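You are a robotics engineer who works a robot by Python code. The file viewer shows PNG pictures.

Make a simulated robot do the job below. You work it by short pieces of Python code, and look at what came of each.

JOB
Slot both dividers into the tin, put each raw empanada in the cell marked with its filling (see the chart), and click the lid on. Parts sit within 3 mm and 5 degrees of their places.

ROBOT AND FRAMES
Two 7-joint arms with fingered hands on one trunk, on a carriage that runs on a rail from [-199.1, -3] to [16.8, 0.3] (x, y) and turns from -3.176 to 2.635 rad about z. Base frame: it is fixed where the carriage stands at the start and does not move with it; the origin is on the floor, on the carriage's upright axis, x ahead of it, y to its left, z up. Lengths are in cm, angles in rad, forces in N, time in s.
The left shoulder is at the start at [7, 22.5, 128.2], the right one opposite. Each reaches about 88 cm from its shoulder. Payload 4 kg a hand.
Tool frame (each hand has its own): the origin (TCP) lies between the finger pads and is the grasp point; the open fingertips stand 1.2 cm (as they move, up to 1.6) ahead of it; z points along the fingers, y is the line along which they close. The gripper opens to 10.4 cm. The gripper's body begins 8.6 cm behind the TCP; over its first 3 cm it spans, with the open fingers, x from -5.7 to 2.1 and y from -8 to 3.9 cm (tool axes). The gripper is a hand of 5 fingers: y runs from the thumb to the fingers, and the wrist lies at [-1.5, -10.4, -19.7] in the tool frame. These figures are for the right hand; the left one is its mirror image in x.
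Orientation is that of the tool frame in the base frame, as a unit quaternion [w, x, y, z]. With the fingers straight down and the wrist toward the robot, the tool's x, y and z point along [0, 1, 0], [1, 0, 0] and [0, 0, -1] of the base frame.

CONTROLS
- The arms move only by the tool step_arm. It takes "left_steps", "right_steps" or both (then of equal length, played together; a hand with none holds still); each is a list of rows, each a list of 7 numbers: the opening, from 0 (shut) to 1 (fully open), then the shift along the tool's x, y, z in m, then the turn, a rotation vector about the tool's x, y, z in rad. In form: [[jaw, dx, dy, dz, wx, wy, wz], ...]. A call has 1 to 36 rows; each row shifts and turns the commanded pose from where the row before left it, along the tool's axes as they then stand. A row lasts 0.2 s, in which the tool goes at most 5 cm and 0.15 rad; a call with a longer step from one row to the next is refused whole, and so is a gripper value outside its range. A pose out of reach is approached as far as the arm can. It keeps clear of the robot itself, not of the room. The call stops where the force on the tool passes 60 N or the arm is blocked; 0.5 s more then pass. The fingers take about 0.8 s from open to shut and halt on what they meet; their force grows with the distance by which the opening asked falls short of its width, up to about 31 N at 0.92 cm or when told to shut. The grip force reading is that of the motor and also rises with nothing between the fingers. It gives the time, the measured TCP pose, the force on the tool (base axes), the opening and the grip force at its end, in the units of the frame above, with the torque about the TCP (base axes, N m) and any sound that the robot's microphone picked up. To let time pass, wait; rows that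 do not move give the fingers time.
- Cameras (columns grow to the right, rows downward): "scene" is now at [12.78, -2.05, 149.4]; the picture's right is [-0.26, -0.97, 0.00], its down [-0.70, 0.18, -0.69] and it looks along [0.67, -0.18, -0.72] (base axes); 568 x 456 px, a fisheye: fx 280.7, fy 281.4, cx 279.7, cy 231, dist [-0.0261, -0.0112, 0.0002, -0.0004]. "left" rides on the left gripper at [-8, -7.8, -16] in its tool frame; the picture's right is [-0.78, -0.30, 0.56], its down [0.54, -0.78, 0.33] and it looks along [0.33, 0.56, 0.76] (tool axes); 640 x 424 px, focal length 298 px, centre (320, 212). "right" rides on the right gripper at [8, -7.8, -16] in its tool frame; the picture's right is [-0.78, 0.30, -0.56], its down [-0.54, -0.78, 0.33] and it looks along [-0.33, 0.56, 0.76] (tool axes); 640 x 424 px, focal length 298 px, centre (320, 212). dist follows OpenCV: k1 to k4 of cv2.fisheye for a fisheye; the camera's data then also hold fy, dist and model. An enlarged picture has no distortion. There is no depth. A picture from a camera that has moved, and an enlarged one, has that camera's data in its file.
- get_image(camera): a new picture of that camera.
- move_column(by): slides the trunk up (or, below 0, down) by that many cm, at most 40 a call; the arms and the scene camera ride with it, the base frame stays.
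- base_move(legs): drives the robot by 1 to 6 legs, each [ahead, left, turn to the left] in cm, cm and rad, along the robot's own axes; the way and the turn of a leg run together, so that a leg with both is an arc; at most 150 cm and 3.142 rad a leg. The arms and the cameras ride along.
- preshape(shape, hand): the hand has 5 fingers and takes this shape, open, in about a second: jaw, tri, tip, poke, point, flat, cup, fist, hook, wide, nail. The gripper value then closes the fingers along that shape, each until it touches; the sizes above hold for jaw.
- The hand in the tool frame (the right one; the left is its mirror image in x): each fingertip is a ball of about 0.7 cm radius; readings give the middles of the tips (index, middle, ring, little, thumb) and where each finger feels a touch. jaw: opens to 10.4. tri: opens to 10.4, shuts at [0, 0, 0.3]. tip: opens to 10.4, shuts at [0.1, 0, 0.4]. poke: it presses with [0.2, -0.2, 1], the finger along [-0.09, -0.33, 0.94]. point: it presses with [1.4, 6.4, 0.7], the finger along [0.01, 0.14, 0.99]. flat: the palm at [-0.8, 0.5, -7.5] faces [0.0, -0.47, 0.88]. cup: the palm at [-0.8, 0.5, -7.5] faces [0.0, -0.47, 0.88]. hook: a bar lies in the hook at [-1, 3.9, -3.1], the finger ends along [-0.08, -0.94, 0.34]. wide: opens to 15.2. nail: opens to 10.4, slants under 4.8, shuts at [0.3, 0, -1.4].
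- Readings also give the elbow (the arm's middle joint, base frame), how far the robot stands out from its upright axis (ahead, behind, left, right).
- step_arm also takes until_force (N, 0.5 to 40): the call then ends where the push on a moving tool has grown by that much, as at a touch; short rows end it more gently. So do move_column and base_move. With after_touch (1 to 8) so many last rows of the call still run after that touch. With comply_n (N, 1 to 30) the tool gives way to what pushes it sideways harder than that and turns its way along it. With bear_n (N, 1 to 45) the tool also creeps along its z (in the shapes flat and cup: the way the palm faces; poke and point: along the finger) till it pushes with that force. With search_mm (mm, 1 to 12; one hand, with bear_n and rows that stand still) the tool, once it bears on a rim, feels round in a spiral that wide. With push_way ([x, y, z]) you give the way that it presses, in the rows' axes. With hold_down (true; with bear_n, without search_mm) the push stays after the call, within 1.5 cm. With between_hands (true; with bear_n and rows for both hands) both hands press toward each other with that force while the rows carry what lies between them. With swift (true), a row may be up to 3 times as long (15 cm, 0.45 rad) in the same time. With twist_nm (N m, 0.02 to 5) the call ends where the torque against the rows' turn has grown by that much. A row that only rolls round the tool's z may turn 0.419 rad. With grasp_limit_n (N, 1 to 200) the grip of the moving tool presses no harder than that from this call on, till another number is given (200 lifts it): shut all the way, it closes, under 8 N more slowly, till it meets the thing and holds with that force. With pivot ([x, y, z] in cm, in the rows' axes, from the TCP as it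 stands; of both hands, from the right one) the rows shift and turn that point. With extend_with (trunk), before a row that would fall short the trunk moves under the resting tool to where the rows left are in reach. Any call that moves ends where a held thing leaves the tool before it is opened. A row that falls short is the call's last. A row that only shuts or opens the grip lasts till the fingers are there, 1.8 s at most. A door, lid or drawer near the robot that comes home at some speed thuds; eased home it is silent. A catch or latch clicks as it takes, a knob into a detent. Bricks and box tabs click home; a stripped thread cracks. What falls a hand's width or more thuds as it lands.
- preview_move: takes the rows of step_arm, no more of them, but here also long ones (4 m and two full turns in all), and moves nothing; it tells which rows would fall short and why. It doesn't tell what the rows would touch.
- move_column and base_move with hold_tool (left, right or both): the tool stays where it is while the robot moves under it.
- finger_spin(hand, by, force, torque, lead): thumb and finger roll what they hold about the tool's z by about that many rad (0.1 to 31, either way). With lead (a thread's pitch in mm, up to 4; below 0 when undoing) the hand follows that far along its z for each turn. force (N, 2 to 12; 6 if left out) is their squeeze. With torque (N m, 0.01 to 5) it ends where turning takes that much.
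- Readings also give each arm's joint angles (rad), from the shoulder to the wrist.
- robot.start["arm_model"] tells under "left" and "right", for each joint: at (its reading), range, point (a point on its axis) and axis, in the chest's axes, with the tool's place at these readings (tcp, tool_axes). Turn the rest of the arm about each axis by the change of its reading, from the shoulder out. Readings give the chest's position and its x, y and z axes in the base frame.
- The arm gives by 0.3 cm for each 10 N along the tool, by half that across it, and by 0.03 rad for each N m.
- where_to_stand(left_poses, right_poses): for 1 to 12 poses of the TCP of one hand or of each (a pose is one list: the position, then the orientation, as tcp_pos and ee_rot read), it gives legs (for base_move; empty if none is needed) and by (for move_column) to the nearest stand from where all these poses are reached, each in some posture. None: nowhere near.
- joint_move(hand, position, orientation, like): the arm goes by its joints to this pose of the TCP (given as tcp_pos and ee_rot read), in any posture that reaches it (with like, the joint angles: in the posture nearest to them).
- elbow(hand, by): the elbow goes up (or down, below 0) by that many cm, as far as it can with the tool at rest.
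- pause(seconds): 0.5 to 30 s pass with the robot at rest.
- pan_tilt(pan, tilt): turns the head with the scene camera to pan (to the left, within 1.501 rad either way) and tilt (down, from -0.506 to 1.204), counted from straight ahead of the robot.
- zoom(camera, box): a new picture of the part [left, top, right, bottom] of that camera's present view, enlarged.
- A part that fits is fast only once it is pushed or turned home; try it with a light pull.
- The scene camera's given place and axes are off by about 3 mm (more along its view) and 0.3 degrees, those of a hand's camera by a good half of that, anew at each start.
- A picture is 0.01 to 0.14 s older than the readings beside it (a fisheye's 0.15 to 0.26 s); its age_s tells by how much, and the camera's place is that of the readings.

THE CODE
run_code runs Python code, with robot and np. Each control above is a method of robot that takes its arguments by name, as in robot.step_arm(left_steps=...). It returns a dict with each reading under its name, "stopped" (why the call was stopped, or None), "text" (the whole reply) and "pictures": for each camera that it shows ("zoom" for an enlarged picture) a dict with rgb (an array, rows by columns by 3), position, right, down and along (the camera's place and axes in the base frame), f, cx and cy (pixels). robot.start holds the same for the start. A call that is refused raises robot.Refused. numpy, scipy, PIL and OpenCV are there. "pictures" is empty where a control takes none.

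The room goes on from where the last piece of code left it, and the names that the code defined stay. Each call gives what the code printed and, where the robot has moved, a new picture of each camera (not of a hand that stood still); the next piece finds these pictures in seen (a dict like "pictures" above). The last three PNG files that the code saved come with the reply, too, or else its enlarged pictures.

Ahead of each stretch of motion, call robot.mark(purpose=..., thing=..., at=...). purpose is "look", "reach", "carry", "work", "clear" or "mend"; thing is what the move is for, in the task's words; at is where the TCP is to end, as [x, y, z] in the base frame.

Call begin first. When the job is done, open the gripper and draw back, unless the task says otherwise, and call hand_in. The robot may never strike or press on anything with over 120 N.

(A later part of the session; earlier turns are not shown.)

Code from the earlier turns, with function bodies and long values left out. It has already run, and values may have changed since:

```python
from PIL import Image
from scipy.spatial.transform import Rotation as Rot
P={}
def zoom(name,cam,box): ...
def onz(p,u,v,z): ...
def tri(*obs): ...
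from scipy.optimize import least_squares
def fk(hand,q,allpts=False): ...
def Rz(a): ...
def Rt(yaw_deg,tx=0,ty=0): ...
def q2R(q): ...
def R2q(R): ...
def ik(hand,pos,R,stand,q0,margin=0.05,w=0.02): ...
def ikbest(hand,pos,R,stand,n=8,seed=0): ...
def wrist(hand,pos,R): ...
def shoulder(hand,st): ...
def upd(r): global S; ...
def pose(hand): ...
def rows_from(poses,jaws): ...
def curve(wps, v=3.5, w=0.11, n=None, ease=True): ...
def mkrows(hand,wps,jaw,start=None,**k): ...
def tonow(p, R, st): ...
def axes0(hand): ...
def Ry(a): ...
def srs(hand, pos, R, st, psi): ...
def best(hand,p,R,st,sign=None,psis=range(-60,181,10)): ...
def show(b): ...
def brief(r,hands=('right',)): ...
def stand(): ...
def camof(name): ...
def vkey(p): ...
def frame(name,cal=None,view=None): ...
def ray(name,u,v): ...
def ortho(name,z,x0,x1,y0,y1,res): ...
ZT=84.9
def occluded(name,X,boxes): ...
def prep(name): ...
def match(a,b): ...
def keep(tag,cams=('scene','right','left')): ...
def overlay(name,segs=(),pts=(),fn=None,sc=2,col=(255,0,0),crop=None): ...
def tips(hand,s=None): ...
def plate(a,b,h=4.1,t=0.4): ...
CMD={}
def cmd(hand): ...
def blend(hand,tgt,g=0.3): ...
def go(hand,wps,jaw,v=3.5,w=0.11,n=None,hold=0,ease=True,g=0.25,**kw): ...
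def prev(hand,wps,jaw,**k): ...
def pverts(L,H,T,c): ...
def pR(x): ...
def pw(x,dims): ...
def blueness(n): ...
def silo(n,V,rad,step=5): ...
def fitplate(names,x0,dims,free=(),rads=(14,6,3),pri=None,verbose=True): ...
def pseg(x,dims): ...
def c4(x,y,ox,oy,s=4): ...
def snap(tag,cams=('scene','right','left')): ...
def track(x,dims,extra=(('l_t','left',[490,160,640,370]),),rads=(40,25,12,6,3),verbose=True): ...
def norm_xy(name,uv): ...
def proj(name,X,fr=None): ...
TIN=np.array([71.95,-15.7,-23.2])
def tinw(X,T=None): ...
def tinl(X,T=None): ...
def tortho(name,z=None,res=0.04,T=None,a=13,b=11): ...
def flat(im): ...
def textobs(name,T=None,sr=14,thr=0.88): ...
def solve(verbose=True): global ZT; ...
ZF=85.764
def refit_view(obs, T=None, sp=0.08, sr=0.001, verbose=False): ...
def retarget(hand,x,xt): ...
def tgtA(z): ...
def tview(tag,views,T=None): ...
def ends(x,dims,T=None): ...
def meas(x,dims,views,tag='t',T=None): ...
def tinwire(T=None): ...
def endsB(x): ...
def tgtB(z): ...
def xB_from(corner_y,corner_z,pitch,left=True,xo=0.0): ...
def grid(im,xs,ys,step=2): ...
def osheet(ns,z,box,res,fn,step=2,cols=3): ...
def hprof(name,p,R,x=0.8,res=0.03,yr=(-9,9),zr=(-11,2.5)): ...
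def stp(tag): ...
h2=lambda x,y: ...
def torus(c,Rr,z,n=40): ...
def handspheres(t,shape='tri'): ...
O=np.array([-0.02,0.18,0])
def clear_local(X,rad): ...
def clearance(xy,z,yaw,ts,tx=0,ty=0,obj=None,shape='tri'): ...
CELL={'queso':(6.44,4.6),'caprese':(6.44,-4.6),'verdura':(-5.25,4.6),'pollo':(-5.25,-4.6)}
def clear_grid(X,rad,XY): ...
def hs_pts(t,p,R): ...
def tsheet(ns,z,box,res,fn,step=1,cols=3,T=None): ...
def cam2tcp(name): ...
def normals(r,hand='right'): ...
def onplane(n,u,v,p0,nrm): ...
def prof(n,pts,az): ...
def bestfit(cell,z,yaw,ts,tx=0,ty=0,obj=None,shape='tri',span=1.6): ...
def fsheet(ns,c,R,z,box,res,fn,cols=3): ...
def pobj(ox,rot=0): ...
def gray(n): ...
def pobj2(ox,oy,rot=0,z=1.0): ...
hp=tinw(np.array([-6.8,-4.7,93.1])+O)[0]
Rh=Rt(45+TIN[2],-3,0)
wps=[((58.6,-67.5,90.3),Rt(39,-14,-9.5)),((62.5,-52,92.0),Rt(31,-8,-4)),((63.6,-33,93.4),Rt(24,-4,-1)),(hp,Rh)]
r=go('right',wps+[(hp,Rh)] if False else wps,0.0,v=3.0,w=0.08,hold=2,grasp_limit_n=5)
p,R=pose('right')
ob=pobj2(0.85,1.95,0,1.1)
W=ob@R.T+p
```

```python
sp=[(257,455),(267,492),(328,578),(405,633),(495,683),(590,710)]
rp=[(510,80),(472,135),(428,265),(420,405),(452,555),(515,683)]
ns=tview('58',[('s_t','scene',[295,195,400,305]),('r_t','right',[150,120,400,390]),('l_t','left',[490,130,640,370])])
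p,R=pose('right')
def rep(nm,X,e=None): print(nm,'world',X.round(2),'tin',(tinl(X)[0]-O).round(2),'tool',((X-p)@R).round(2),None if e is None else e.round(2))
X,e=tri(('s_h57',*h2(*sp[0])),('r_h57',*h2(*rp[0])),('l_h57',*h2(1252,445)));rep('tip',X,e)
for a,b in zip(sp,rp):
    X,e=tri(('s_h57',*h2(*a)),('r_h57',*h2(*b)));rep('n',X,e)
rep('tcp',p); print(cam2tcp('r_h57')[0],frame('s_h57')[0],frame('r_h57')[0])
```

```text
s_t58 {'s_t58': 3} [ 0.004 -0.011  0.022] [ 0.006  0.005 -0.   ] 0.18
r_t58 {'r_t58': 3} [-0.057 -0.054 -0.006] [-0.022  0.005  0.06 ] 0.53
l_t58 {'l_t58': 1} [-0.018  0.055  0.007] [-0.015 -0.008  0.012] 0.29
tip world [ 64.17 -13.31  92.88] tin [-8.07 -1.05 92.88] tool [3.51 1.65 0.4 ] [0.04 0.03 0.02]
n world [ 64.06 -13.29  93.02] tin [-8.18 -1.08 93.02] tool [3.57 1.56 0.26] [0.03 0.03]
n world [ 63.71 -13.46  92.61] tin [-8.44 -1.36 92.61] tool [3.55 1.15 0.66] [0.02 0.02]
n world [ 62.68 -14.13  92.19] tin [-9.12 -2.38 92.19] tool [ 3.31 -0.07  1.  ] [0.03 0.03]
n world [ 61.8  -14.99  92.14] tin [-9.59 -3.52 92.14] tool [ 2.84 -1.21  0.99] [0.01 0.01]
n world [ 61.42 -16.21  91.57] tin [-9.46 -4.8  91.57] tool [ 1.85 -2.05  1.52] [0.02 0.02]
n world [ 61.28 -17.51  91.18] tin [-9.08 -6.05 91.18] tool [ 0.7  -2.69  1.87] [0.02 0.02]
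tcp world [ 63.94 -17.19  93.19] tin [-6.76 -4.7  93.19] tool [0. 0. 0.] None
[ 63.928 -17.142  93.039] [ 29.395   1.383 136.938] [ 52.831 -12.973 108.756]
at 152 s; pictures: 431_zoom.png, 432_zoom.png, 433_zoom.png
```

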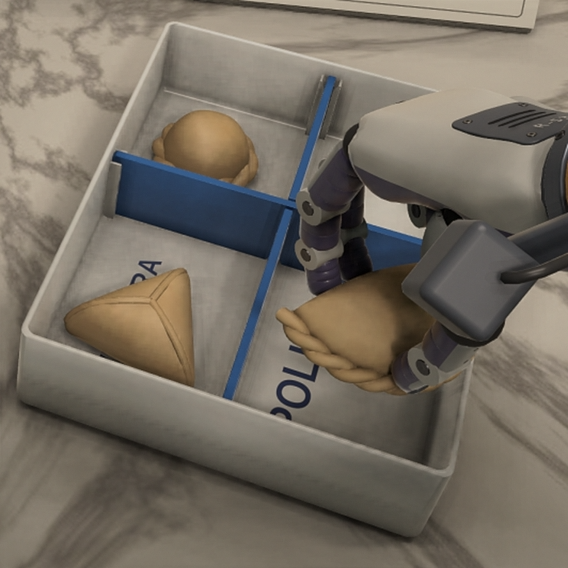

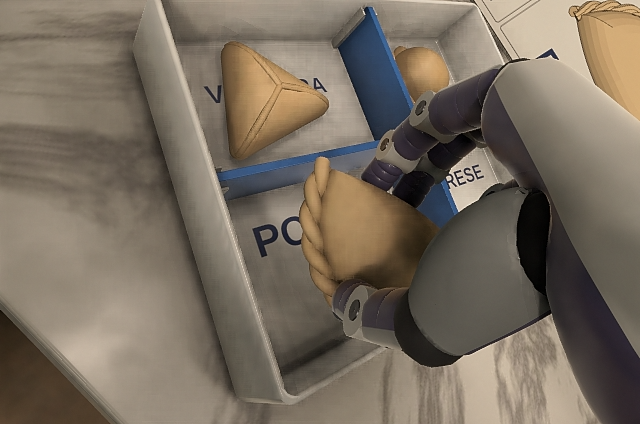

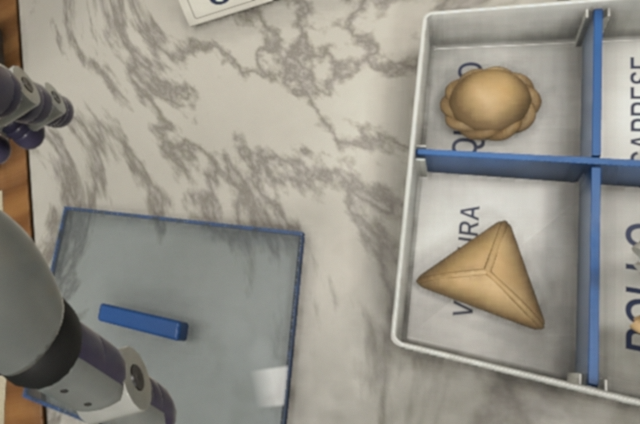

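```python
pc,Rc_=cam2tcp('r_h57');pt=0.5*(p+pc)
ss=[(285,545),(350,610),(450,675),(550,712),(640,721),(735,707),(815,665),(877,605)]
rs=[(476,100),(428,205),(405,330),(417,470),(462,625),(530,725)]
rays=[ray('s_h57',*h2(*a)) for a in ss]+[ray('r_h57',*h2(*a)) for a in rs]
tipX=tri(('s_h57',*h2(*sp[0])),('r_h57',*h2(*rp[0])),('l_h57',*h2(1252,445)))[0]
NX=[tri(('s_h57',*h2(*a)),('r_h57',*h2(*b)))[0] for a,b in zip(sp[2:],rp[2:])]
tt=np.linspace(0,np.pi,300)
def pm(x):
    Ro=R@Rot.from_rotvec(x[3:6]).as_matrix();c=pt+R@x[:3];return c,Ro,np.c_[x[6]*np.cos(tt),-x[7]*np.sin(tt),0*tt]@Ro.T+c
def fres(x,a0=4.4,b0=4.3):
    c,Ro,L=pm(x);res=[]
    for o,d in rays:
        v=L-o;v-=np.outer(v@d,d);k=np.linalg.norm(v,axis=1).argmin();n=c-o;n-=d*(n@d)
        res.append((np.linalg.norm(v[k])*np.sign(v[k]@n)-x[8])/0.04)
    res+=list(((tipX-c)@Ro-[x[6],0,-0.2])/0.07)
    for X in NX: res.append((((X-c)@Ro)[2]-0.1)/0.3)
    th=(np.array([0,-2.85,0.31])@R.T+pt-c)@Ro
    res+=[(x[6]-a0)/0.2,(x[7]-b0)/0.4,(x[8]-0.43)/0.04,(th[2]+0.95)/0.25]
    return np.array(res)
s=least_squares(fres,[-1,1.7,1.1,0,0,0,4.4,4.3,0.43]);x=s.x;print(x[:3].round(2),np.degrees(x[3:6]).round(1),x[6:].round(2),s.fun.round(1))
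print('sd',np.sqrt(np.diag(np.linalg.inv(s.jac.T@s.jac))).round(2))
c,Ro,L=pm(x);xP=x.copy()
Ll=tinl(L)-O;print('tin range',Ll.min(0),Ll.max(0));print(((L[[0,75,150,225,299]]-pt)@R).round(2))
overlay('s_h57',[L[::10]],fn='a.png');overlay('r_h57',[L[::10]],fn='b.png')
```

```text
[-1.23  1.58  0.26] [-13.7  -3.    1. ] [4.54 4.77 0.39] [ 0.3 -0.1 -0.3  0.3  0.3  0.6 -0.2  0.1 -1.4  0.1  0.4 -0.7  0.2 -0.6
  2.4 -0.   0.5 -0.3 -1.1  0.1  0.9  0.7  1.2 -1.1 -0.4]
sd [0.09 0.13 0.42 0.06 0.09 0.03 0.09 0.17 0.04]
tin range [-9.297 -8.998 91.549] [-1.641 -1.142 93.146]
[[ 3.31  1.69  0.48]
 [ 2.01 -1.63  1.21]
 [-1.2  -3.05  1.38]
 [-4.42 -1.74  0.89]
 [-5.76  1.48  0.03]]
at 152 s; pictures: a.png, b.png
```

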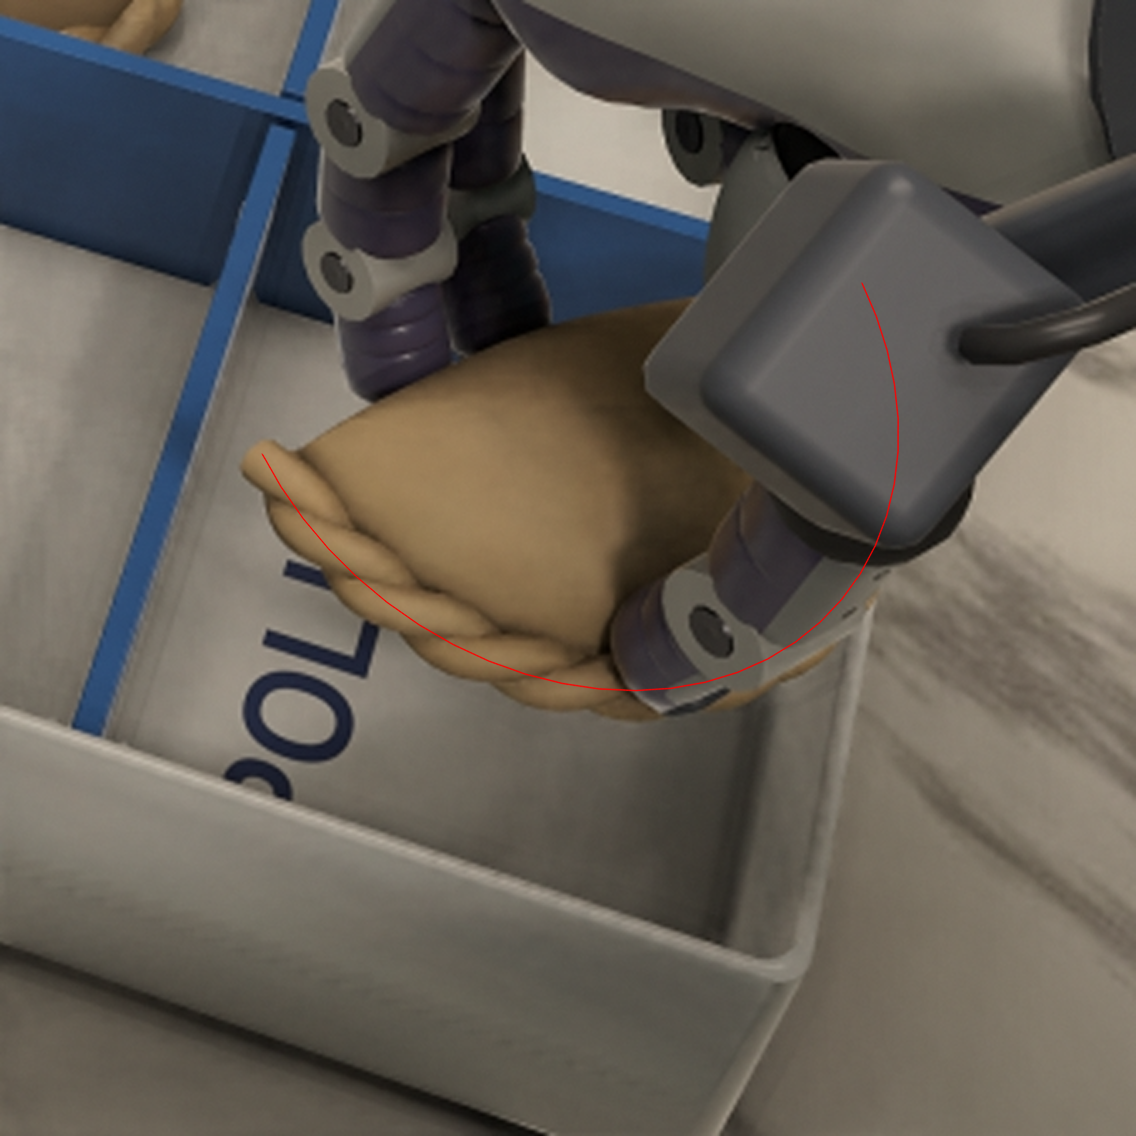

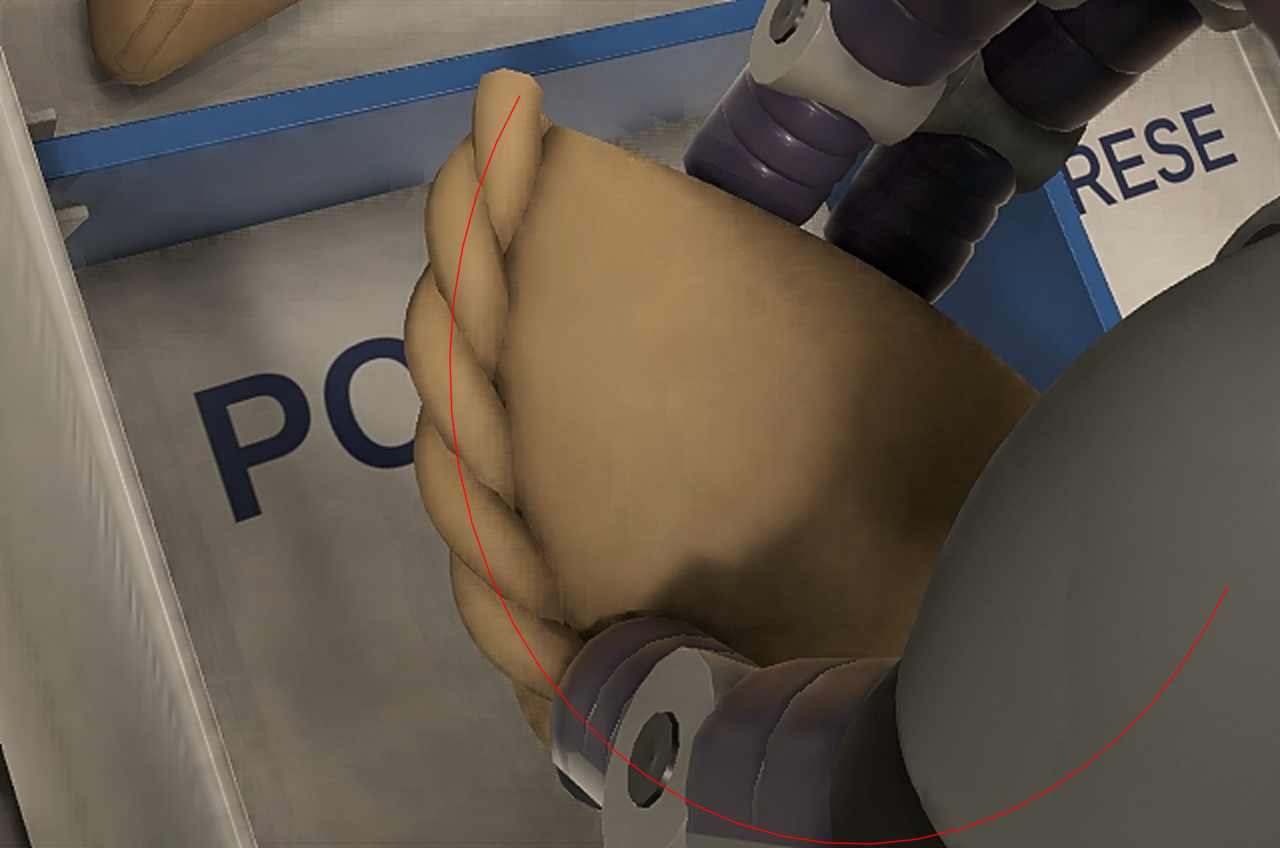

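```python
def pcloud(x):
    Ro=Rot.from_rotvec(x[3:6]).as_matrix();t=np.linspace(0,np.pi,40)
    o=np.c_[(x[6]+x[8])*np.cos(t),-(x[7]+x[8])*np.sin(t),0*t]
    b=np.c_[(x[6]+.2)*np.cos(t),-(x[7]+.2)*np.sin(t),0*t+0.4]
    e=np.array([[x[6]+.25,0.2,0],[-x[6]-.25,0.2,0],[0,0.4,0.3]])
    return np.r_[o,b,e]@Ro.T+x[:3]
xq=xP.copy();xq[3]=np.radians(-12);xq[4]=np.radians(-1);xq[2]=0.42
OB=np.r_[pcloud(xP),pcloud(xq)]
CELL['pollo']=(-6.3,-4.6)
for tx in (-3,0,3,6,9):
    for ty in (-5,0,5):
        out=[]
        for yaw in (46,50,54,58):
            Rl=Rt(yaw,tx,ty);d=-(np.r_[OB,[[0.9,2.3,1.12],[-.85,2.4,1.12]]]@Rl.T)[:,2].min()
            v,xy=bestfit('pollo',ZF+d,yaw,(2.5,2.9),tx=tx,ty=ty,obj=OB);out.append(f"{yaw}: {v:.2f} {xy.round(2)}")
        print(tx,ty,round(ZF+d,2),' | '.join(out))
```

```text
-3 -5 87.77 46: -0.16 [-7.37 -4.4 ] | 50: -0.16 [-7.57 -4.53] | 54: -0.13 [-7.7 -4.6] | 58: -0.14 [-7.97 -4.67]
-3 0 87.77 46: -0.03 [-7.43 -4.33] | 50: -0.03 [-7.63 -4.47] | 54: -0.02 [-7.83 -4.6 ] | 58: -0.13 [-8.17 -4.53]
-3 5 87.91 46: 0.06 [-7.5  -4.33] | 50: 0.06 [-7.77 -4.47] | 54: -0.00 [-8.03 -4.47] | 58: -0.15 [-8.17 -4.47]
0 -5 87.64 46: -0.26 [-7.57 -4.47] | 50: -0.25 [-7.77 -4.53] | 54: -0.22 [-7.9  -4.67] | 58: -0.20 [-8.1 -4.8]
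0 0 87.61 46: -0.14 [-7.63 -4.4 ] | 50: -0.14 [-7.83 -4.53] | 54: -0.14 [-8.03 -4.6 ] | 58: -0.16 [-8.17 -4.73]
0 5 87.76 46: -0.01 [-7.7  -4.33] | 50: -0.02 [-7.9  -4.47] | 54: -0.01 [-8.1 -4.6] | 58: -0.14 [-8.17 -4.6 ]
3 -5 87.51 46: -0.35 [-7.77 -4.53] | 50: -0.36 [-7.97 -4.67] | 54: -0.33 [-8.1  -4.73] | 58: -0.31 [-8.17 -4.87]
3 0 87.45 46: -0.24 [-7.83 -4.47] | 50: -0.25 [-8.03 -4.6 ] | 54: -0.26 [-8.17 -4.73] | 58: -0.23 [-8.17 -4.8 ]
3 5 87.6 46: -0.11 [-7.9 -4.4] | 50: -0.12 [-8.1  -4.53] | 54: -0.13 [-8.17 -4.67] | 58: -0.15 [-8.17 -4.73]
6 -5 87.4 46: -0.46 [-8.03 -4.6 ] | 50: -0.46 [-8.17 -4.73] | 54: -0.46 [-8.17 -4.87] | 58: -0.46 [-8.17 -4.93]
6 0 87.29 46: -0.35 [-8.1  -4.53] | 50: -0.36 [-8.17 -4.67] | 54: -0.37 [-8.17 -4.8 ] | 58: -0.38 [-8.17 -4.93]
6 5 87.45 46: -0.23 [-8.1  -4.47] | 50: -0.24 [-8.17 -4.6 ] | 54: -0.26 [-8.17 -4.73] | 58: -0.28 [-8.17 -4.87]
9 -5 87.32 46: -0.59 [-8.17 -4.73] | 50: -0.60 [-8.17 -4.87] | 54: -0.60 [-8.17 -4.93] | 58: -0.62 [-8.17 -5.07]
9 0 87.25 46: -0.48 [-8.17 -4.6 ] | 50: -0.50 [-8.17 -4.73] | 54: -0.50 [-8.17 -4.87] | 58: -0.56 [-8.17 -5.07]
9 5 87.34 46: -0.33 [-8.17 -4.47] | 50: -0.36 [-8.17 -4.67] | 54: -0.38 [-8.17 -4.8 ] | 58: -0.45 [-8.17 -4.93]
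at 152 s; pictures: none, as the robot has not moved
```

```python
for nm,ob_ in (('DIP',[('s_h57',*h2(337,272)),('r_h57',*h2(788,18))]),('PIP',[('s_h57',*h2(343,123)),('r_h56',*h2(842,215))])):
    X,e=tri(*ob_);print(nm,((X-pt)@R).round(2),e.round(2),(tinl(X)[0]-O).round(2))
sph=handspheres(2.3);pts=[np.r_[s_[:3]@R.T+pt,s_[3]] for s_ in sph[:21]]
overlay('s_h57',[],pts=pts,fn='a.png');overlay('l_h57',[],pts=pts,fn='b.png')
for tx in (-9,-6,-3,0):
    for ty in (0,4,8):
        out=[]
        for yaw in (42,46,50,54,58):
            Rl=Rt(yaw,tx,ty);d=-(np.r_[OB,[[0.9,2.3,1.12],[-.85,2.4,1.12]]]@Rl.T)[:,2].min()
            v,xy=bestfit('pollo',ZF+d,yaw,(2.35,),tx=tx,ty=ty,obj=OB);out.append(f"{yaw}: {v:.2f} {xy[1]:.2f}")
        print(tx,ty,round(ZF+d,2),' | '.join(out))
```

```text
DIP [ 1.71  3.05 -1.05] [0.01 0.01] [-5.88 -1.36 94.33]
PIP [ 1.94  3.64 -3.59] [0.02 0.02] [-5.71 -0.88 96.9 ]
-9 0 88.09 42: 0.04 -4.20 | 46: 0.12 -4.27 | 50: 0.27 -4.27 | 54: 0.25 -4.33 | 58: 0.15 -4.27
-9 4 88.18 42: 0.06 -4.27 | 46: 0.20 -4.27 | 50: 0.30 -4.27 | 54: 0.24 -4.20 | 58: 0.13 -4.20
-9 8 88.32 42: 0.14 -4.27 | 46: 0.25 -4.33 | 50: 0.27 -4.27 | 54: 0.24 -4.13 | 58: 0.10 -4.07
-6 0 87.93 42: -0.00 -4.20 | 46: 0.13 -4.20 | 50: 0.17 -4.27 | 54: 0.21 -4.40 | 58: 0.14 -4.40
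-6 4 88.03 42: 0.05 -4.20 | 46: 0.16 -4.27 | 50: 0.29 -4.27 | 54: 0.26 -4.33 | 58: 0.13 -4.27
-6 8 88.19 42: 0.11 -4.27 | 46: 0.21 -4.27 | 50: 0.31 -4.33 | 54: 0.22 -4.27 | 58: 0.13 -4.20
-3 0 87.77 42: -0.00 -4.13 | 46: 0.06 -4.20 | 50: 0.08 -4.33 | 54: 0.11 -4.47 | 58: 0.11 -4.53
-3 4 87.88 42: 0.03 -4.20 | 46: 0.13 -4.20 | 50: 0.17 -4.33 | 54: 0.19 -4.40 | 58: 0.10 -4.47
-3 8 88.05 42: 0.06 -4.20 | 46: 0.18 -4.27 | 50: 0.27 -4.27 | 54: 0.23 -4.33 | 58: 0.14 -4.33
0 0 87.61 42: -0.03 -4.13 | 46: -0.03 -4.27 | 50: -0.02 -4.40 | 54: -0.01 -4.53 | 58: -0.01 -4.60
0 4 87.72 42: -0.01 -4.13 | 46: 0.05 -4.27 | 50: 0.05 -4.33 | 54: 0.08 -4.47 | 58: 0.10 -4.60
0 8 87.91 42: 0.06 -4.20 | 46: 0.13 -4.20 | 50: 0.18 -4.33 | 54: 0.18 -4.47 | 58: 0.13 -4.47
at 152 s; pictures: a.png, b.png
```

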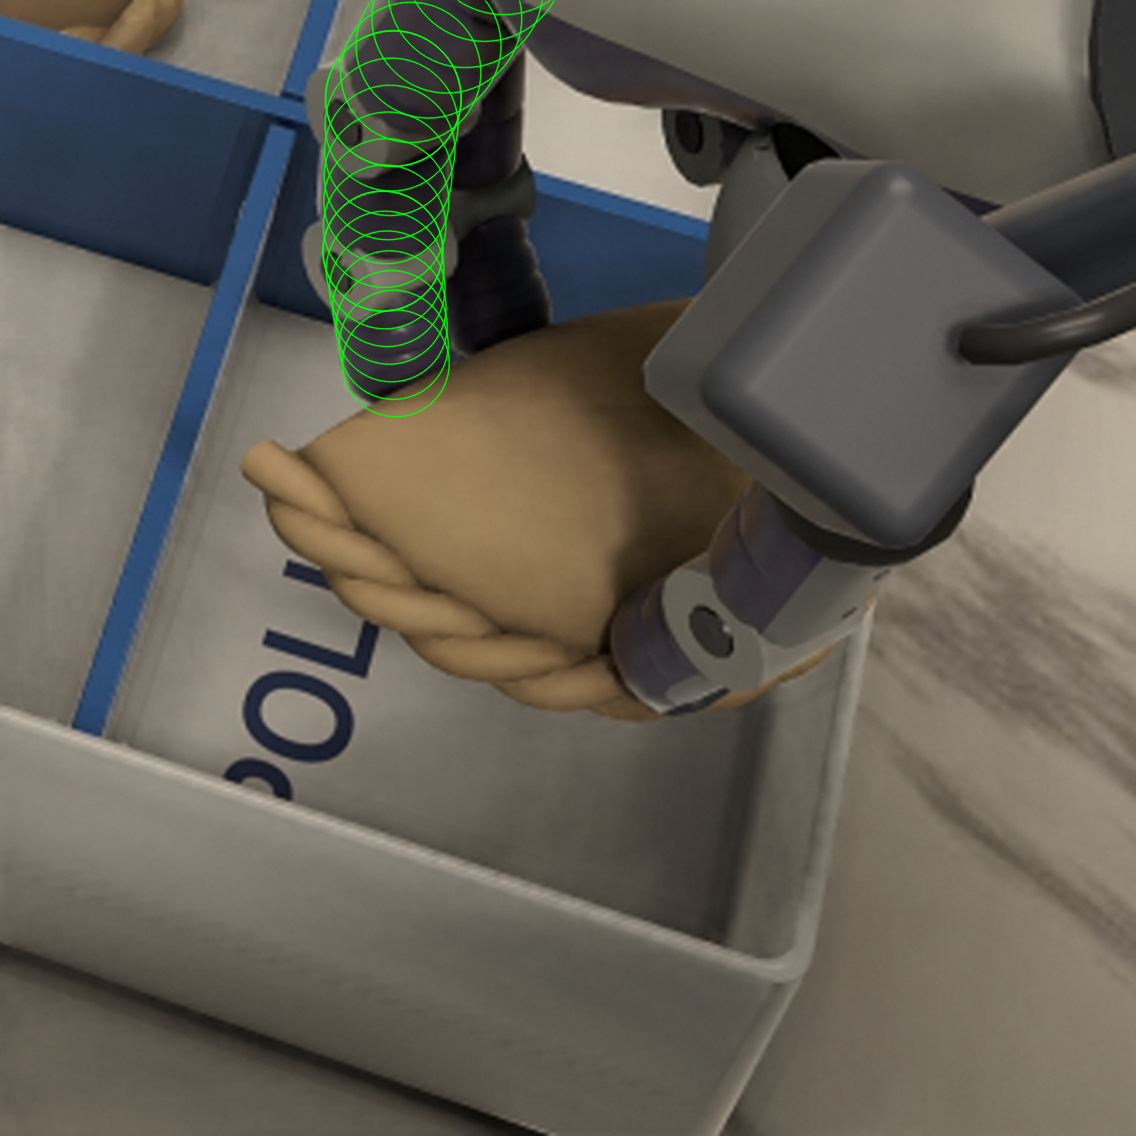

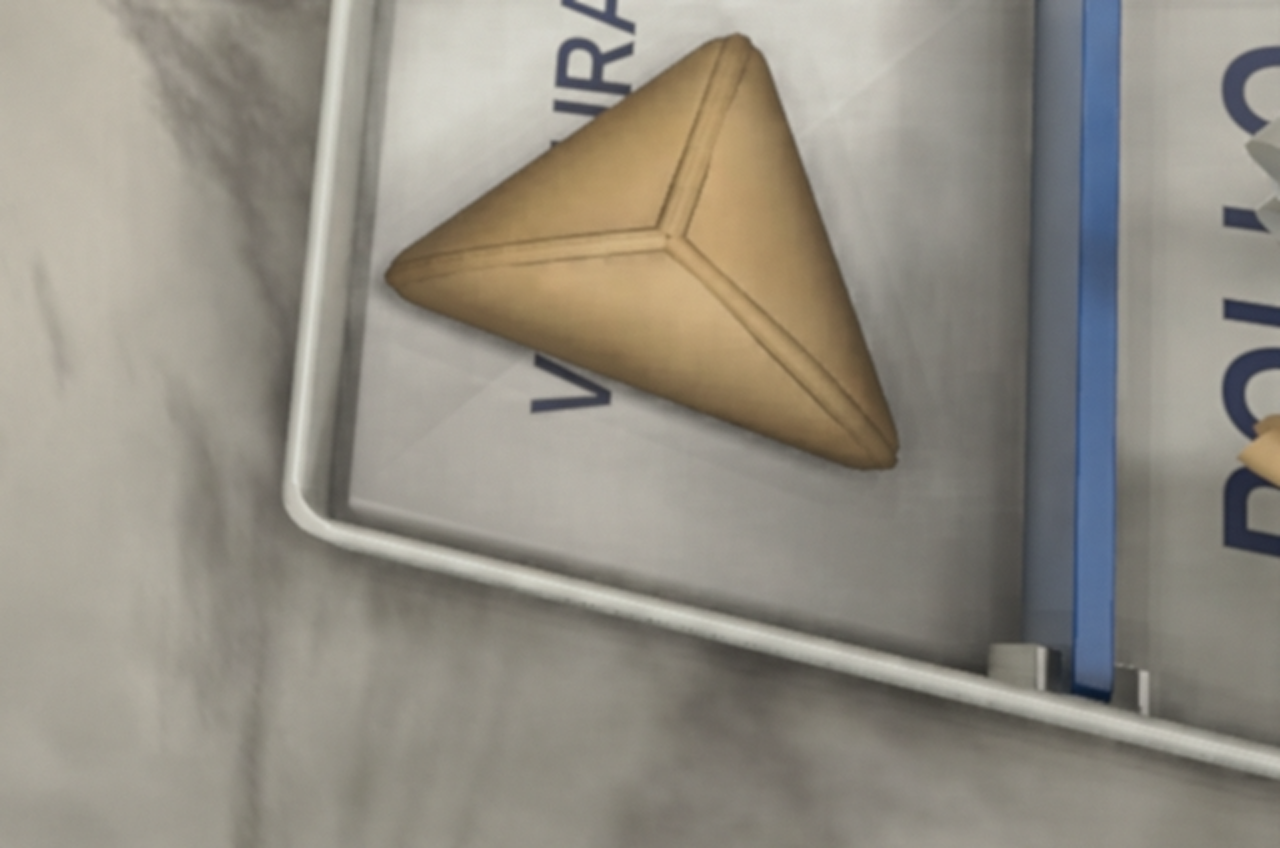

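```python
Rq=Rt(50+TIN[2],-4.5,5)
v,xy=bestfit('pollo',88.0,50,(2.35,),tx=-4.5,ty=5,obj=OB);print(v,xy)
q_=lambda z,x=-6.3,y=-4.28: tinw(np.array([x,y,z])+O)[0]
wps=[(q_(93.15,-6.45,-4.33),Rt(49+TIN[2],-4.2,4)),(q_(92.5),Rq),(q_(90.4),Rq)]
prev('right',wps+[(q_(87.7),Rq)],0.0,v=0.5,w=0.035)
robot.mark(purpose='carry',thing='pollo empanada into the POLLO cell',at=q_(88.0).round(1).tolist())
r=go('right',wps,0.0,v=0.5,w=0.035,ease=False,hold=1,until_force=2.5,grasp_limit_n=5);normals(r)
print(tinl(pose('right')[0])-O)
ns=tview('59',[('s_t','scene',[295,195,400,305]),('r_t','right',[150,100,420,400]),('l_t','left',[490,130,640,370])])
print(tinl(cam2tcp('r_t59')[0])-O)
```

```text
0.24415884471946647 [-7.7   -4.267]
16 every row is in reach
t 154.0 stopped: None | base [16.2, 0.04, 0.258] chest z 116.06
  right [ 64.47 -17.04  90.36] ypr [26.75 -4.55  5.09] F [0.1, -0.2, -0.1] T [0.02, 0.02, 0.0] w 3.64 grip 5.3 q [1.428, 1.583, -1.71, 2.396, 0.871, -0.78, 0.895]
   ["right joints allow a turn about the tool's z of: [1.92, -3.84]", 'right_touch: [[0.8, 1.7, 0.49], [-0.88, 1.95, 0.49], -, -, [-0.09, -2.47, 0.45]]']
    i tip [0.95, 2.24, 0.41] touch [0.8, 1.7, 0.49] down-angle 8
    m tip [-0.84, 2.4, 0.42] touch [-0.88, 1.95, 0.49] down-angle 9
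    t tip [0.12, -2.88, 0.29] touch [-0.09, -2.47, 0.45] down-angle 19
[[-6.327 -4.358 90.36 ]]
s_t59 {'s_t59': 1} [ 0.008 -0.011 -0.001] [ 0.007  0.005 -0.001] 0.08
r_t59 {'r_t59': 1} [0.092 0.045 0.005] [-0.008  0.013 -0.004] 0.47
l_t59 {'l_t59': 1} [-0.014  0.053  0.005] [-0.015 -0.006  0.012] 0.28
[[-6.397 -4.289 90.366]]
at 154 s; pictures: scene, right, 436_zoom.png, 437_zoom.png, 438_zoom.png
```

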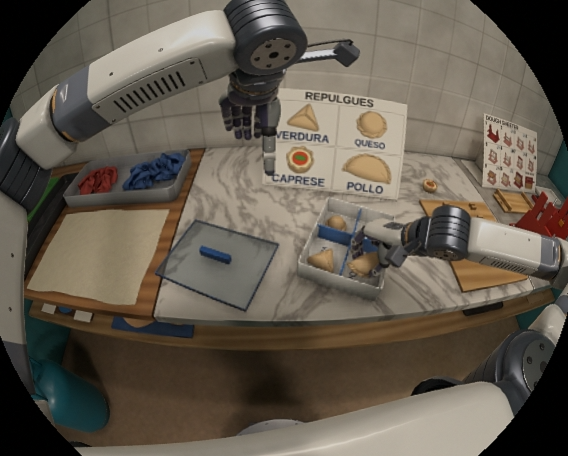

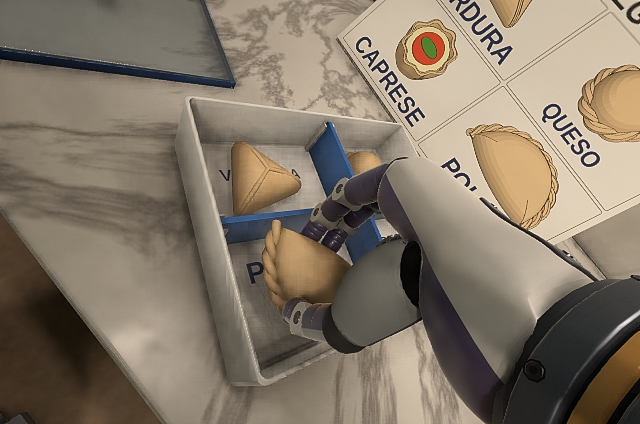

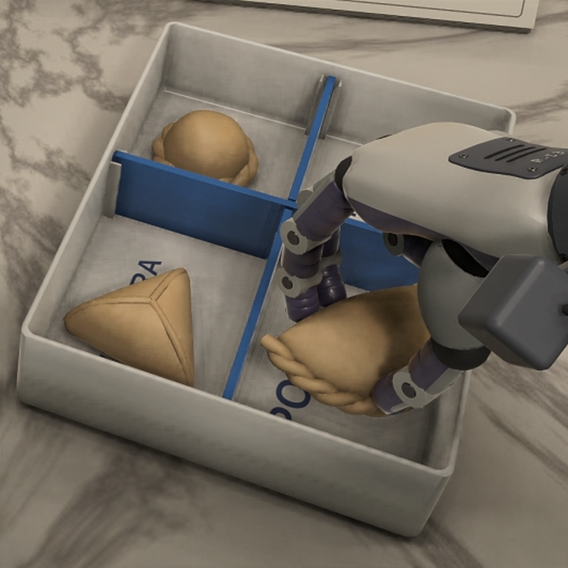

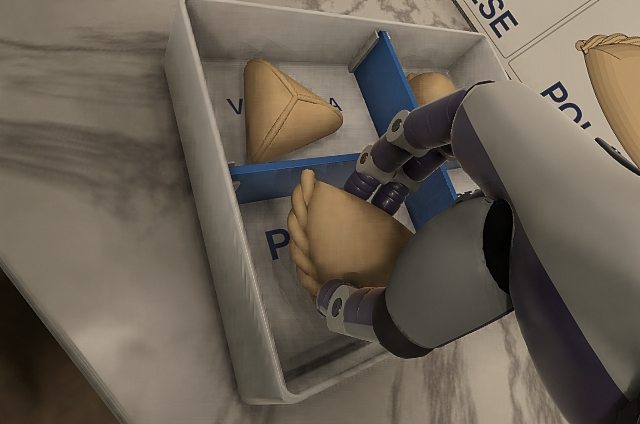

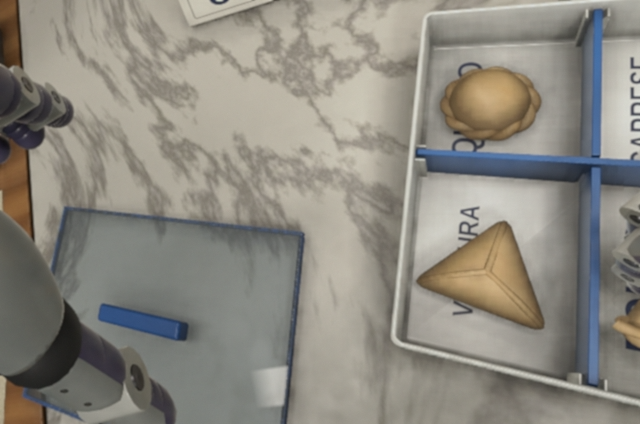

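```python
r=go('right',[(q_(88.6,y=-4.32),Rq),(q_(87.7,y=-4.34),Rq)],0.0,v=0.4,ease=False,until_force=2.0,grasp_limit_n=5);normals(r)
print(tinl(pose('right')[0])-O)
zoom('s_t60','scene',[325,225,400,300]);zoom('r_t60','right',[200,150,400,380]);
```

```text
t 156.2 stopped: stopped in row 7 (right hand): the force on the tool changed by as much as was asked; the commanded pose now lies on the row's line, as far along as the tool got | base [16.2, 0.04, 0.258] chest z 116.06
  right [ 64.45 -17.05  87.97] ypr [26.76 -4.51  4.93] F [0.3, -0.9, 0.6] T [-0.01, -0.03, 0.0] w 3.63 grip 4.8 q [1.37, 1.562, -1.747, 2.37, 0.759, -0.73, 0.958]
   ["right joints allow a turn about the tool's z of: [1.92, -0.349]", "stopped in row 7 (right hand): the force on the tool changed by as much as was asked; the commanded pose now lies on the row's line, as far along as the tool got", 'right_touch: [[0.86, 1.76, 0.51], [-0.96, 1.92, 0.43], -, -, [-0.1, -2.28, 0.49]]']
    i tip [0.95, 2.24, 0.41] touch [0.86, 1.76, 0.51] down-angle 12
    m tip [-0.84, 2.4, 0.42] touch [-0.96, 1.92, 0.43] down-angle 1
    t tip [0.12, -2.88, 0.29] touch [-0.1, -2.28, 0.49] down-angle 17
[[-6.342 -4.375 87.97 ]]
s_t60 (568, 568, 3) 1843.2 -300.2 56.4
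r_t60 (424, 640, 3) 548.7 356.9 114.3
at 156 s; pictures: scene, right, 441_zoom.png, 442_zoom.png
```

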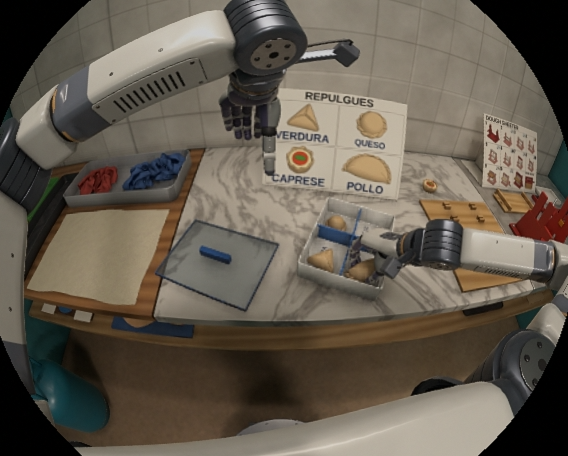

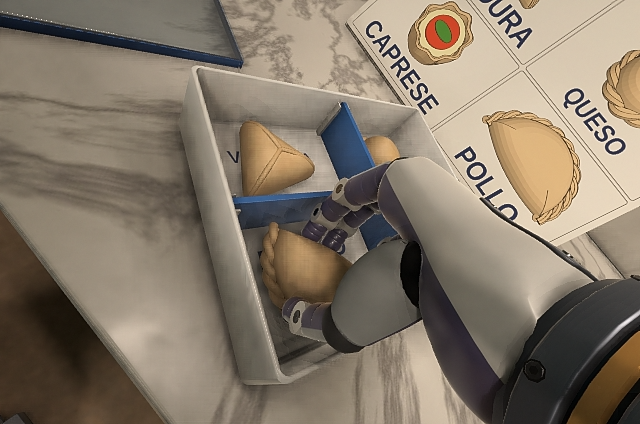

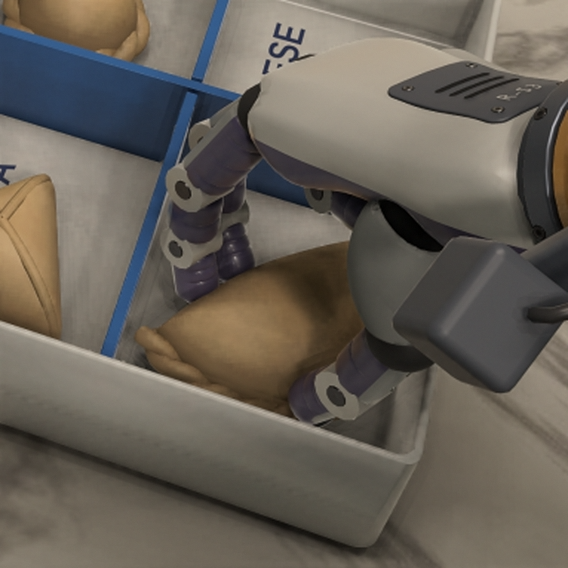

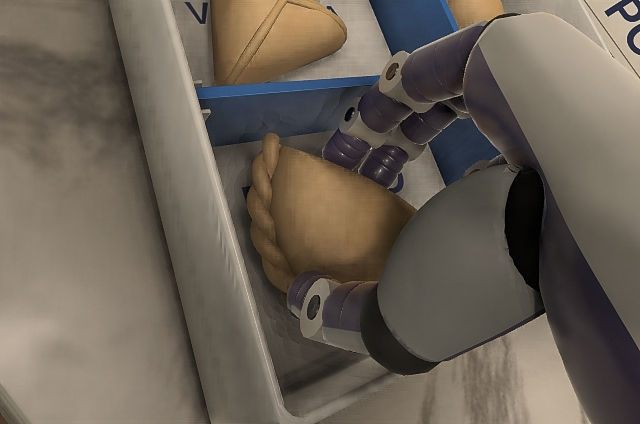

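```python
robot.mark(purpose='clear',thing='pollo empanada',at=q_(94).round(1).tolist())
CMD['right']=None
p,R=pose('right')
ps=[(p,R),(p+[0,0,0.03],R),(p+[0,-0.03,0.1],R),(p+[0,-0.05,0.15],R)]
r=robot.step_arm(right_steps=rows_from(ps,[0.41,0.44,0.44]),grasp_limit_n=5);brief(r);normals(r);print(r['right_fingertips'])
zoom('s_t61','scene',[325,225,400,300]);zoom('r_t61','right',[200,150,400,380]);zoom('s_c61','scene',[407,163,453,209]);
```

```text
t 157.8 stopped: None | base [16.2, 0.04, 0.258] chest z 116.06
  right [ 64.48 -16.99  87.85] ypr [26.75 -4.55  5.09] F [0.2, -0.4, -0.5] T [0.02, -0.01, 0.02] w 4.53 grip 0.0 q [1.372, 1.566, -1.744, 2.374, 0.766, -0.731, 0.953]
   ["right joints allow a turn about the tool's z of: [1.92, -0.349]"]
   no touch
[[0.91, 3.05, 0.42], [-0.79, 3.0, 0.35], [-2.43, -0.59, -5.67], [-3.59, -0.8, -6.25], [0.02, -3.07, 0.35]]
s_t61 (568, 568, 3) 1843.2 -300.2 56.4
r_t61 (424, 640, 3) 548.7 356.9 114.3
s_c61 (568, 568, 3) 2118.9 -1022.6 681.4
at 158 s; pictures: scene, right, 445_zoom.png, 446_zoom.png, 447_zoom.png
```

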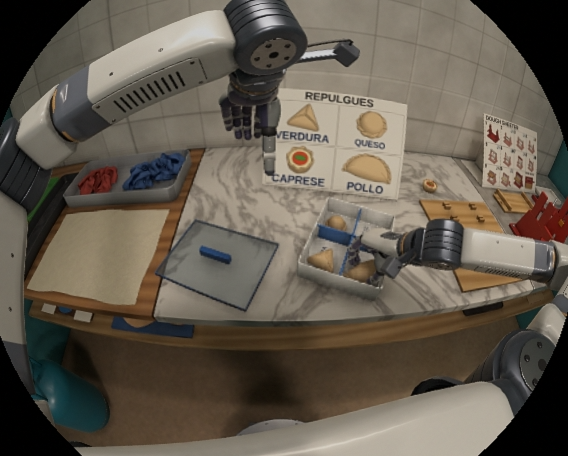

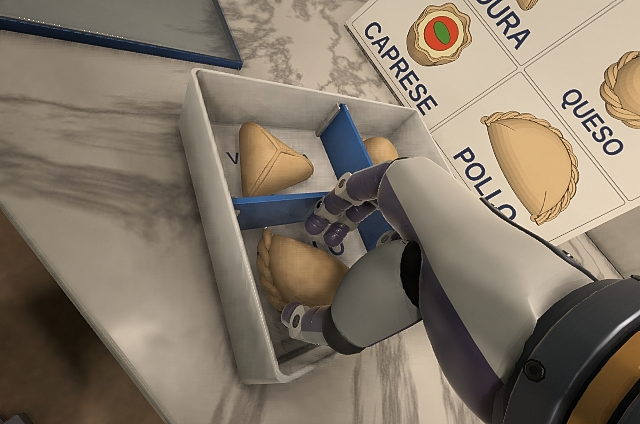

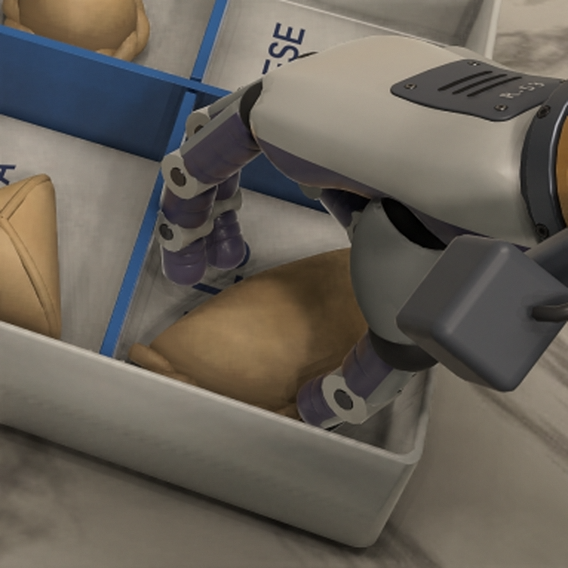

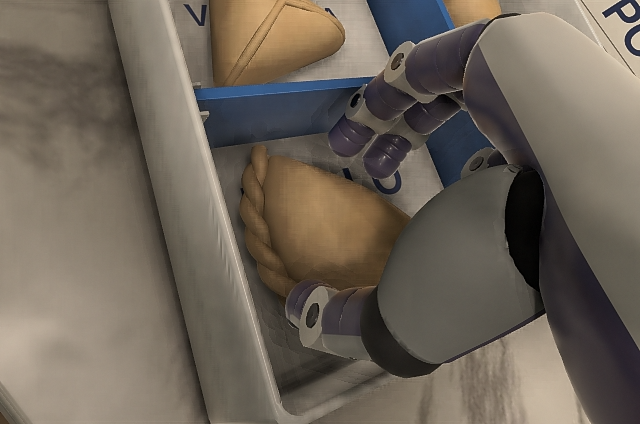

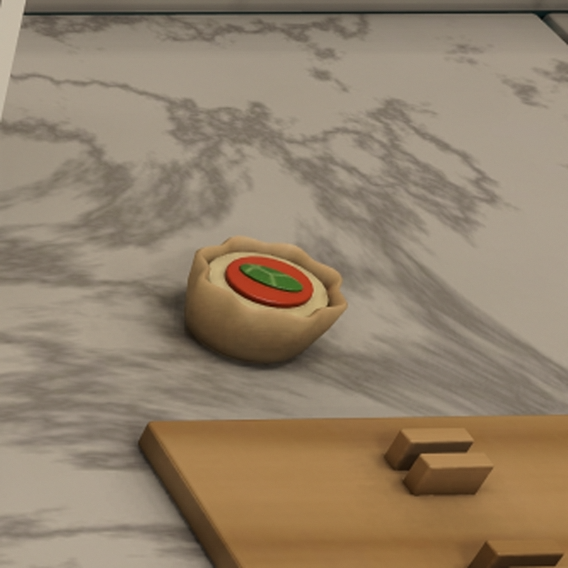

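```python
X,e=tri(('s_c61',271,279),('right50',*h2(773,210)));print(X,e)
for z in (87.6,87.9,88.2): print(z,onz('s_c61',271,279,z))
cC=np.array([98.5,-49.8])
def circ(c,r_,z): t=np.linspace(0,2*np.pi,40);return np.c_[c[0]+r_*np.cos(t),c[1]+r_*np.sin(t),0*t+z]
cC=onz('s_c61',271,279,X[2])[:2]
overlay('s_c61',[circ(cC,2.45,87.9),circ(cC,2.15,ZT+0.7),circ(cC,1.7,ZT)],fn='a.png',sc=4,crop=[160,200,380,400])
overlay('right50',[circ(cC,2.45,87.9),circ(cC,2.15,ZT+0.7),circ(cC,1.7,ZT)],fn='b.png',sc=10,crop=[350,75,420,135])
```

```text
[ 98.752 -49.757  87.664] [0.054 0.054]
87.6 [ 98.924 -49.892  87.6  ]
87.9 [ 98.501 -49.58   87.9  ]
88.2 [ 98.078 -49.268  88.2  ]
at 158 s; pictures: a.png, b.png
```

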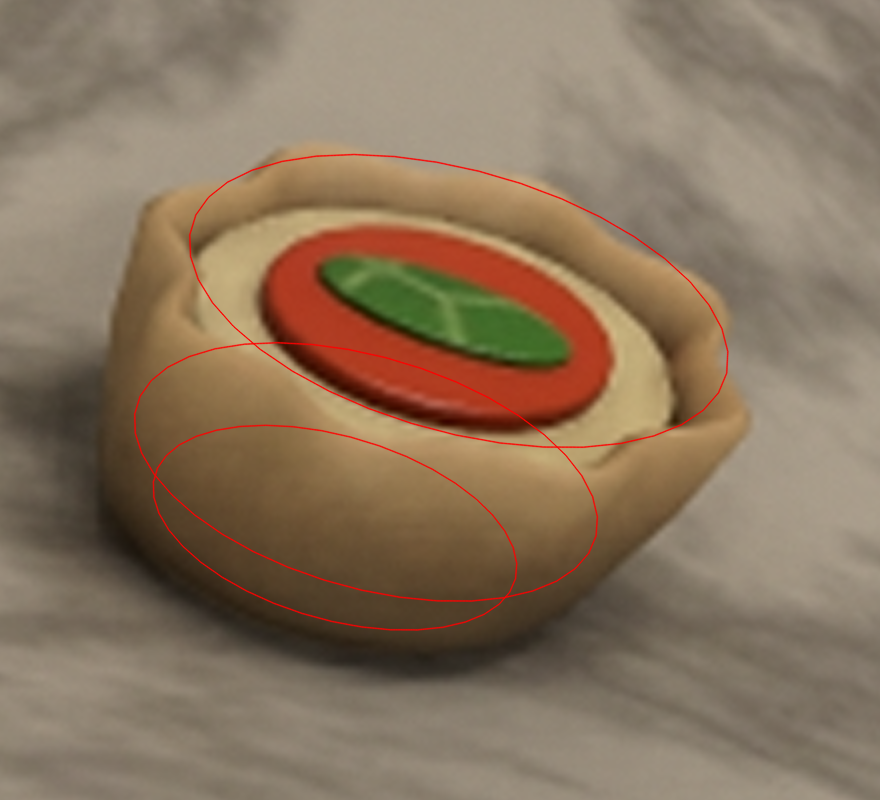

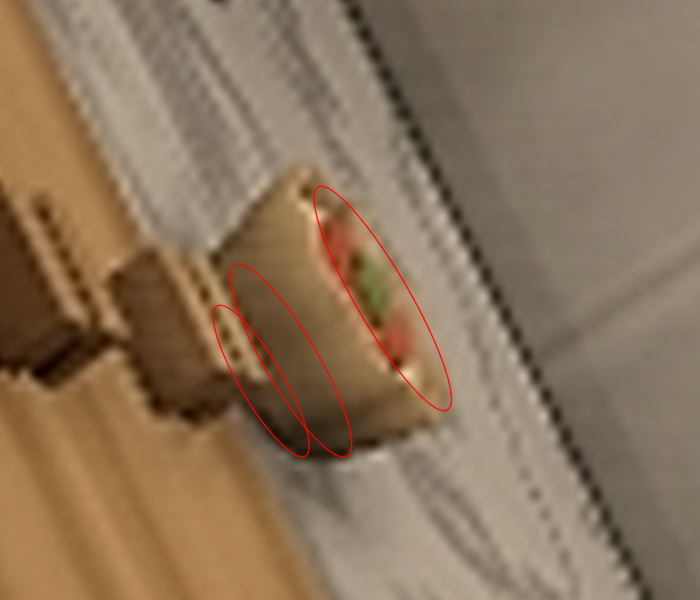

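```python
cC=np.array([98.7,-49.7])
snap('61')
zoom('s_ch','scene',[250,80,430,210])
st=stand();print(st,shoulder('right',st))
for yaw in (-40,-25,-10,5,20):
    for tx in (-4,-8,-12):
        Rg=Rt(yaw,tx,0);pg=np.r_[cC,86.7];b=best('right',pg,Rg,st,sign=-1)
        print(yaw,tx,np.linalg.norm(wrist('right',pg,Rg)-shoulder('right',st)).round(1),show(b),'cam',(pg+Rg@[8,-7.8,-16]).round(1))
cup=circ([0,0],2.7,-0.7)
for tx in (0,-4,-8,-12):
    print(tx,[ (yaw,round(float(bestfit('caprese',87.25,yaw,(2.95,3.4),tx=tx,obj=cup)[0]),2)) for yaw in (-50,-40,-30,-20,-10,0,10,20,30,40,50)])
```

```text
s_ch (568, 568, 3) 702.5 83.6 552.7
(16.28, 0.25, 0.258, 116.06) [ 28.789 -19.719 116.06 ]
-40 -4 65.2 m0.42 psi-60 [ 1.52  0.44  2.14  0.45 -2.18 -0.59  0.2 ] e[ 62. -28. 113.] cam [ 97.  -37.9 102.1]
-40 -8 64.2 m0.58 psi70 [ 1.46  0.9  -1.87  0.61  1.18 -0.74  1.02] e[ 57. -39. 113.] cam [ 96.2 -37.2 101.5]
-40 -12 63.2 m0.68 psi70 [ 1.46  0.94 -1.87  0.72  1.   -0.73  1.19] e[ 56. -40. 113.] cam [ 95.4 -36.5 100.7]
-25 -4 65.1 m0.44 psi60 [ 1.5   0.88 -2.06  0.48  1.78 -0.61  0.4 ] e[ 57. -38. 114.] cam [ 94.  -38.7 102.1]
-25 -8 64.0 m0.60 psi70 [ 1.45  0.97 -1.86  0.63  1.41 -0.58  0.61] e[ 56. -40. 113.] cam [ 93.1 -38.2 101.5]
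-25 -12 62.9 m0.71 psi80 [ 1.33  1.03 -1.6   0.75  1.09 -0.59  0.76] e[ 54. -42. 111.] cam [ 92.2 -37.8 100.7]
-10 -4 65.9 m0.25 psi-60 [ 1.46  0.6   2.17  0.29 -1.64 -0.72 -0.66] e[ 60. -33. 112.] cam [ 91.3 -40.3 102.1]
-10 -8 64.8 m0.48 psi60 [ 1.49  0.95 -2.05  0.52  2.12 -0.49 -0.12] e[ 56. -40. 113.] cam [ 90.3 -40.1 101.5]
-10 -12 63.8 m0.61 psi70 [ 1.42  1.03 -1.83  0.65  1.8  -0.42  0.05] e[ 54. -42. 113.] cam [ 89.3 -39.9 100.7]
5 -4 67.5 none cam [ 89.1 -42.5 102.1]
5 -8 66.6 none cam [ 88.1 -42.6 101.5]
5 -12 65.8 m0.28 psi-60 [ 1.43  0.65  2.2   0.31 -1.24 -0.8  -1.2 ] e[ 59. -34. 111.] cam [ 87.1 -42.7 100.7]
20 -4 69.9 none cam [ 87.6 -45.2 102.1]
20 -8 69.2 none cam [ 86.6 -45.6 101.5]
20 -12 68.6 none cam [ 85.7 -45.9 100.7]
0 [(-50, -0.61), (-40, -0.1), (-30, 0.08), (-20, -0.35), (-10, -0.61), (0, -0.75), (10, -0.77), (20, -0.64), (30, -0.39), (40, 0.01), (50, -0.11)]
-4 [(-50, -0.59), (-40, -0.06), (-30, 0.16), (-20, -0.27), (-10, -0.56), (0, -0.7), (10, -0.72), (20, -0.61), (30, -0.34), (40, 0.06), (50, -0.12)]
-8 [(-50, -0.53), (-40, -0.02), (-30, 0.17), (-20, -0.21), (-10, -0.5), (0, -0.66), (10, -0.66), (20, -0.53), (30, -0.29), (40, 0.11), (50, -0.15)]
-12 [(-50, -0.5), (-40, 0.01), (-30, 0.16), (-20, -0.17), (-10, -0.47), (0, -0.64), (10, -0.66), (20, -0.53), (30, -0.26), (40, 0.14), (50, -0.16)]
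at 158 s; pictures: 452_zoom.png
```

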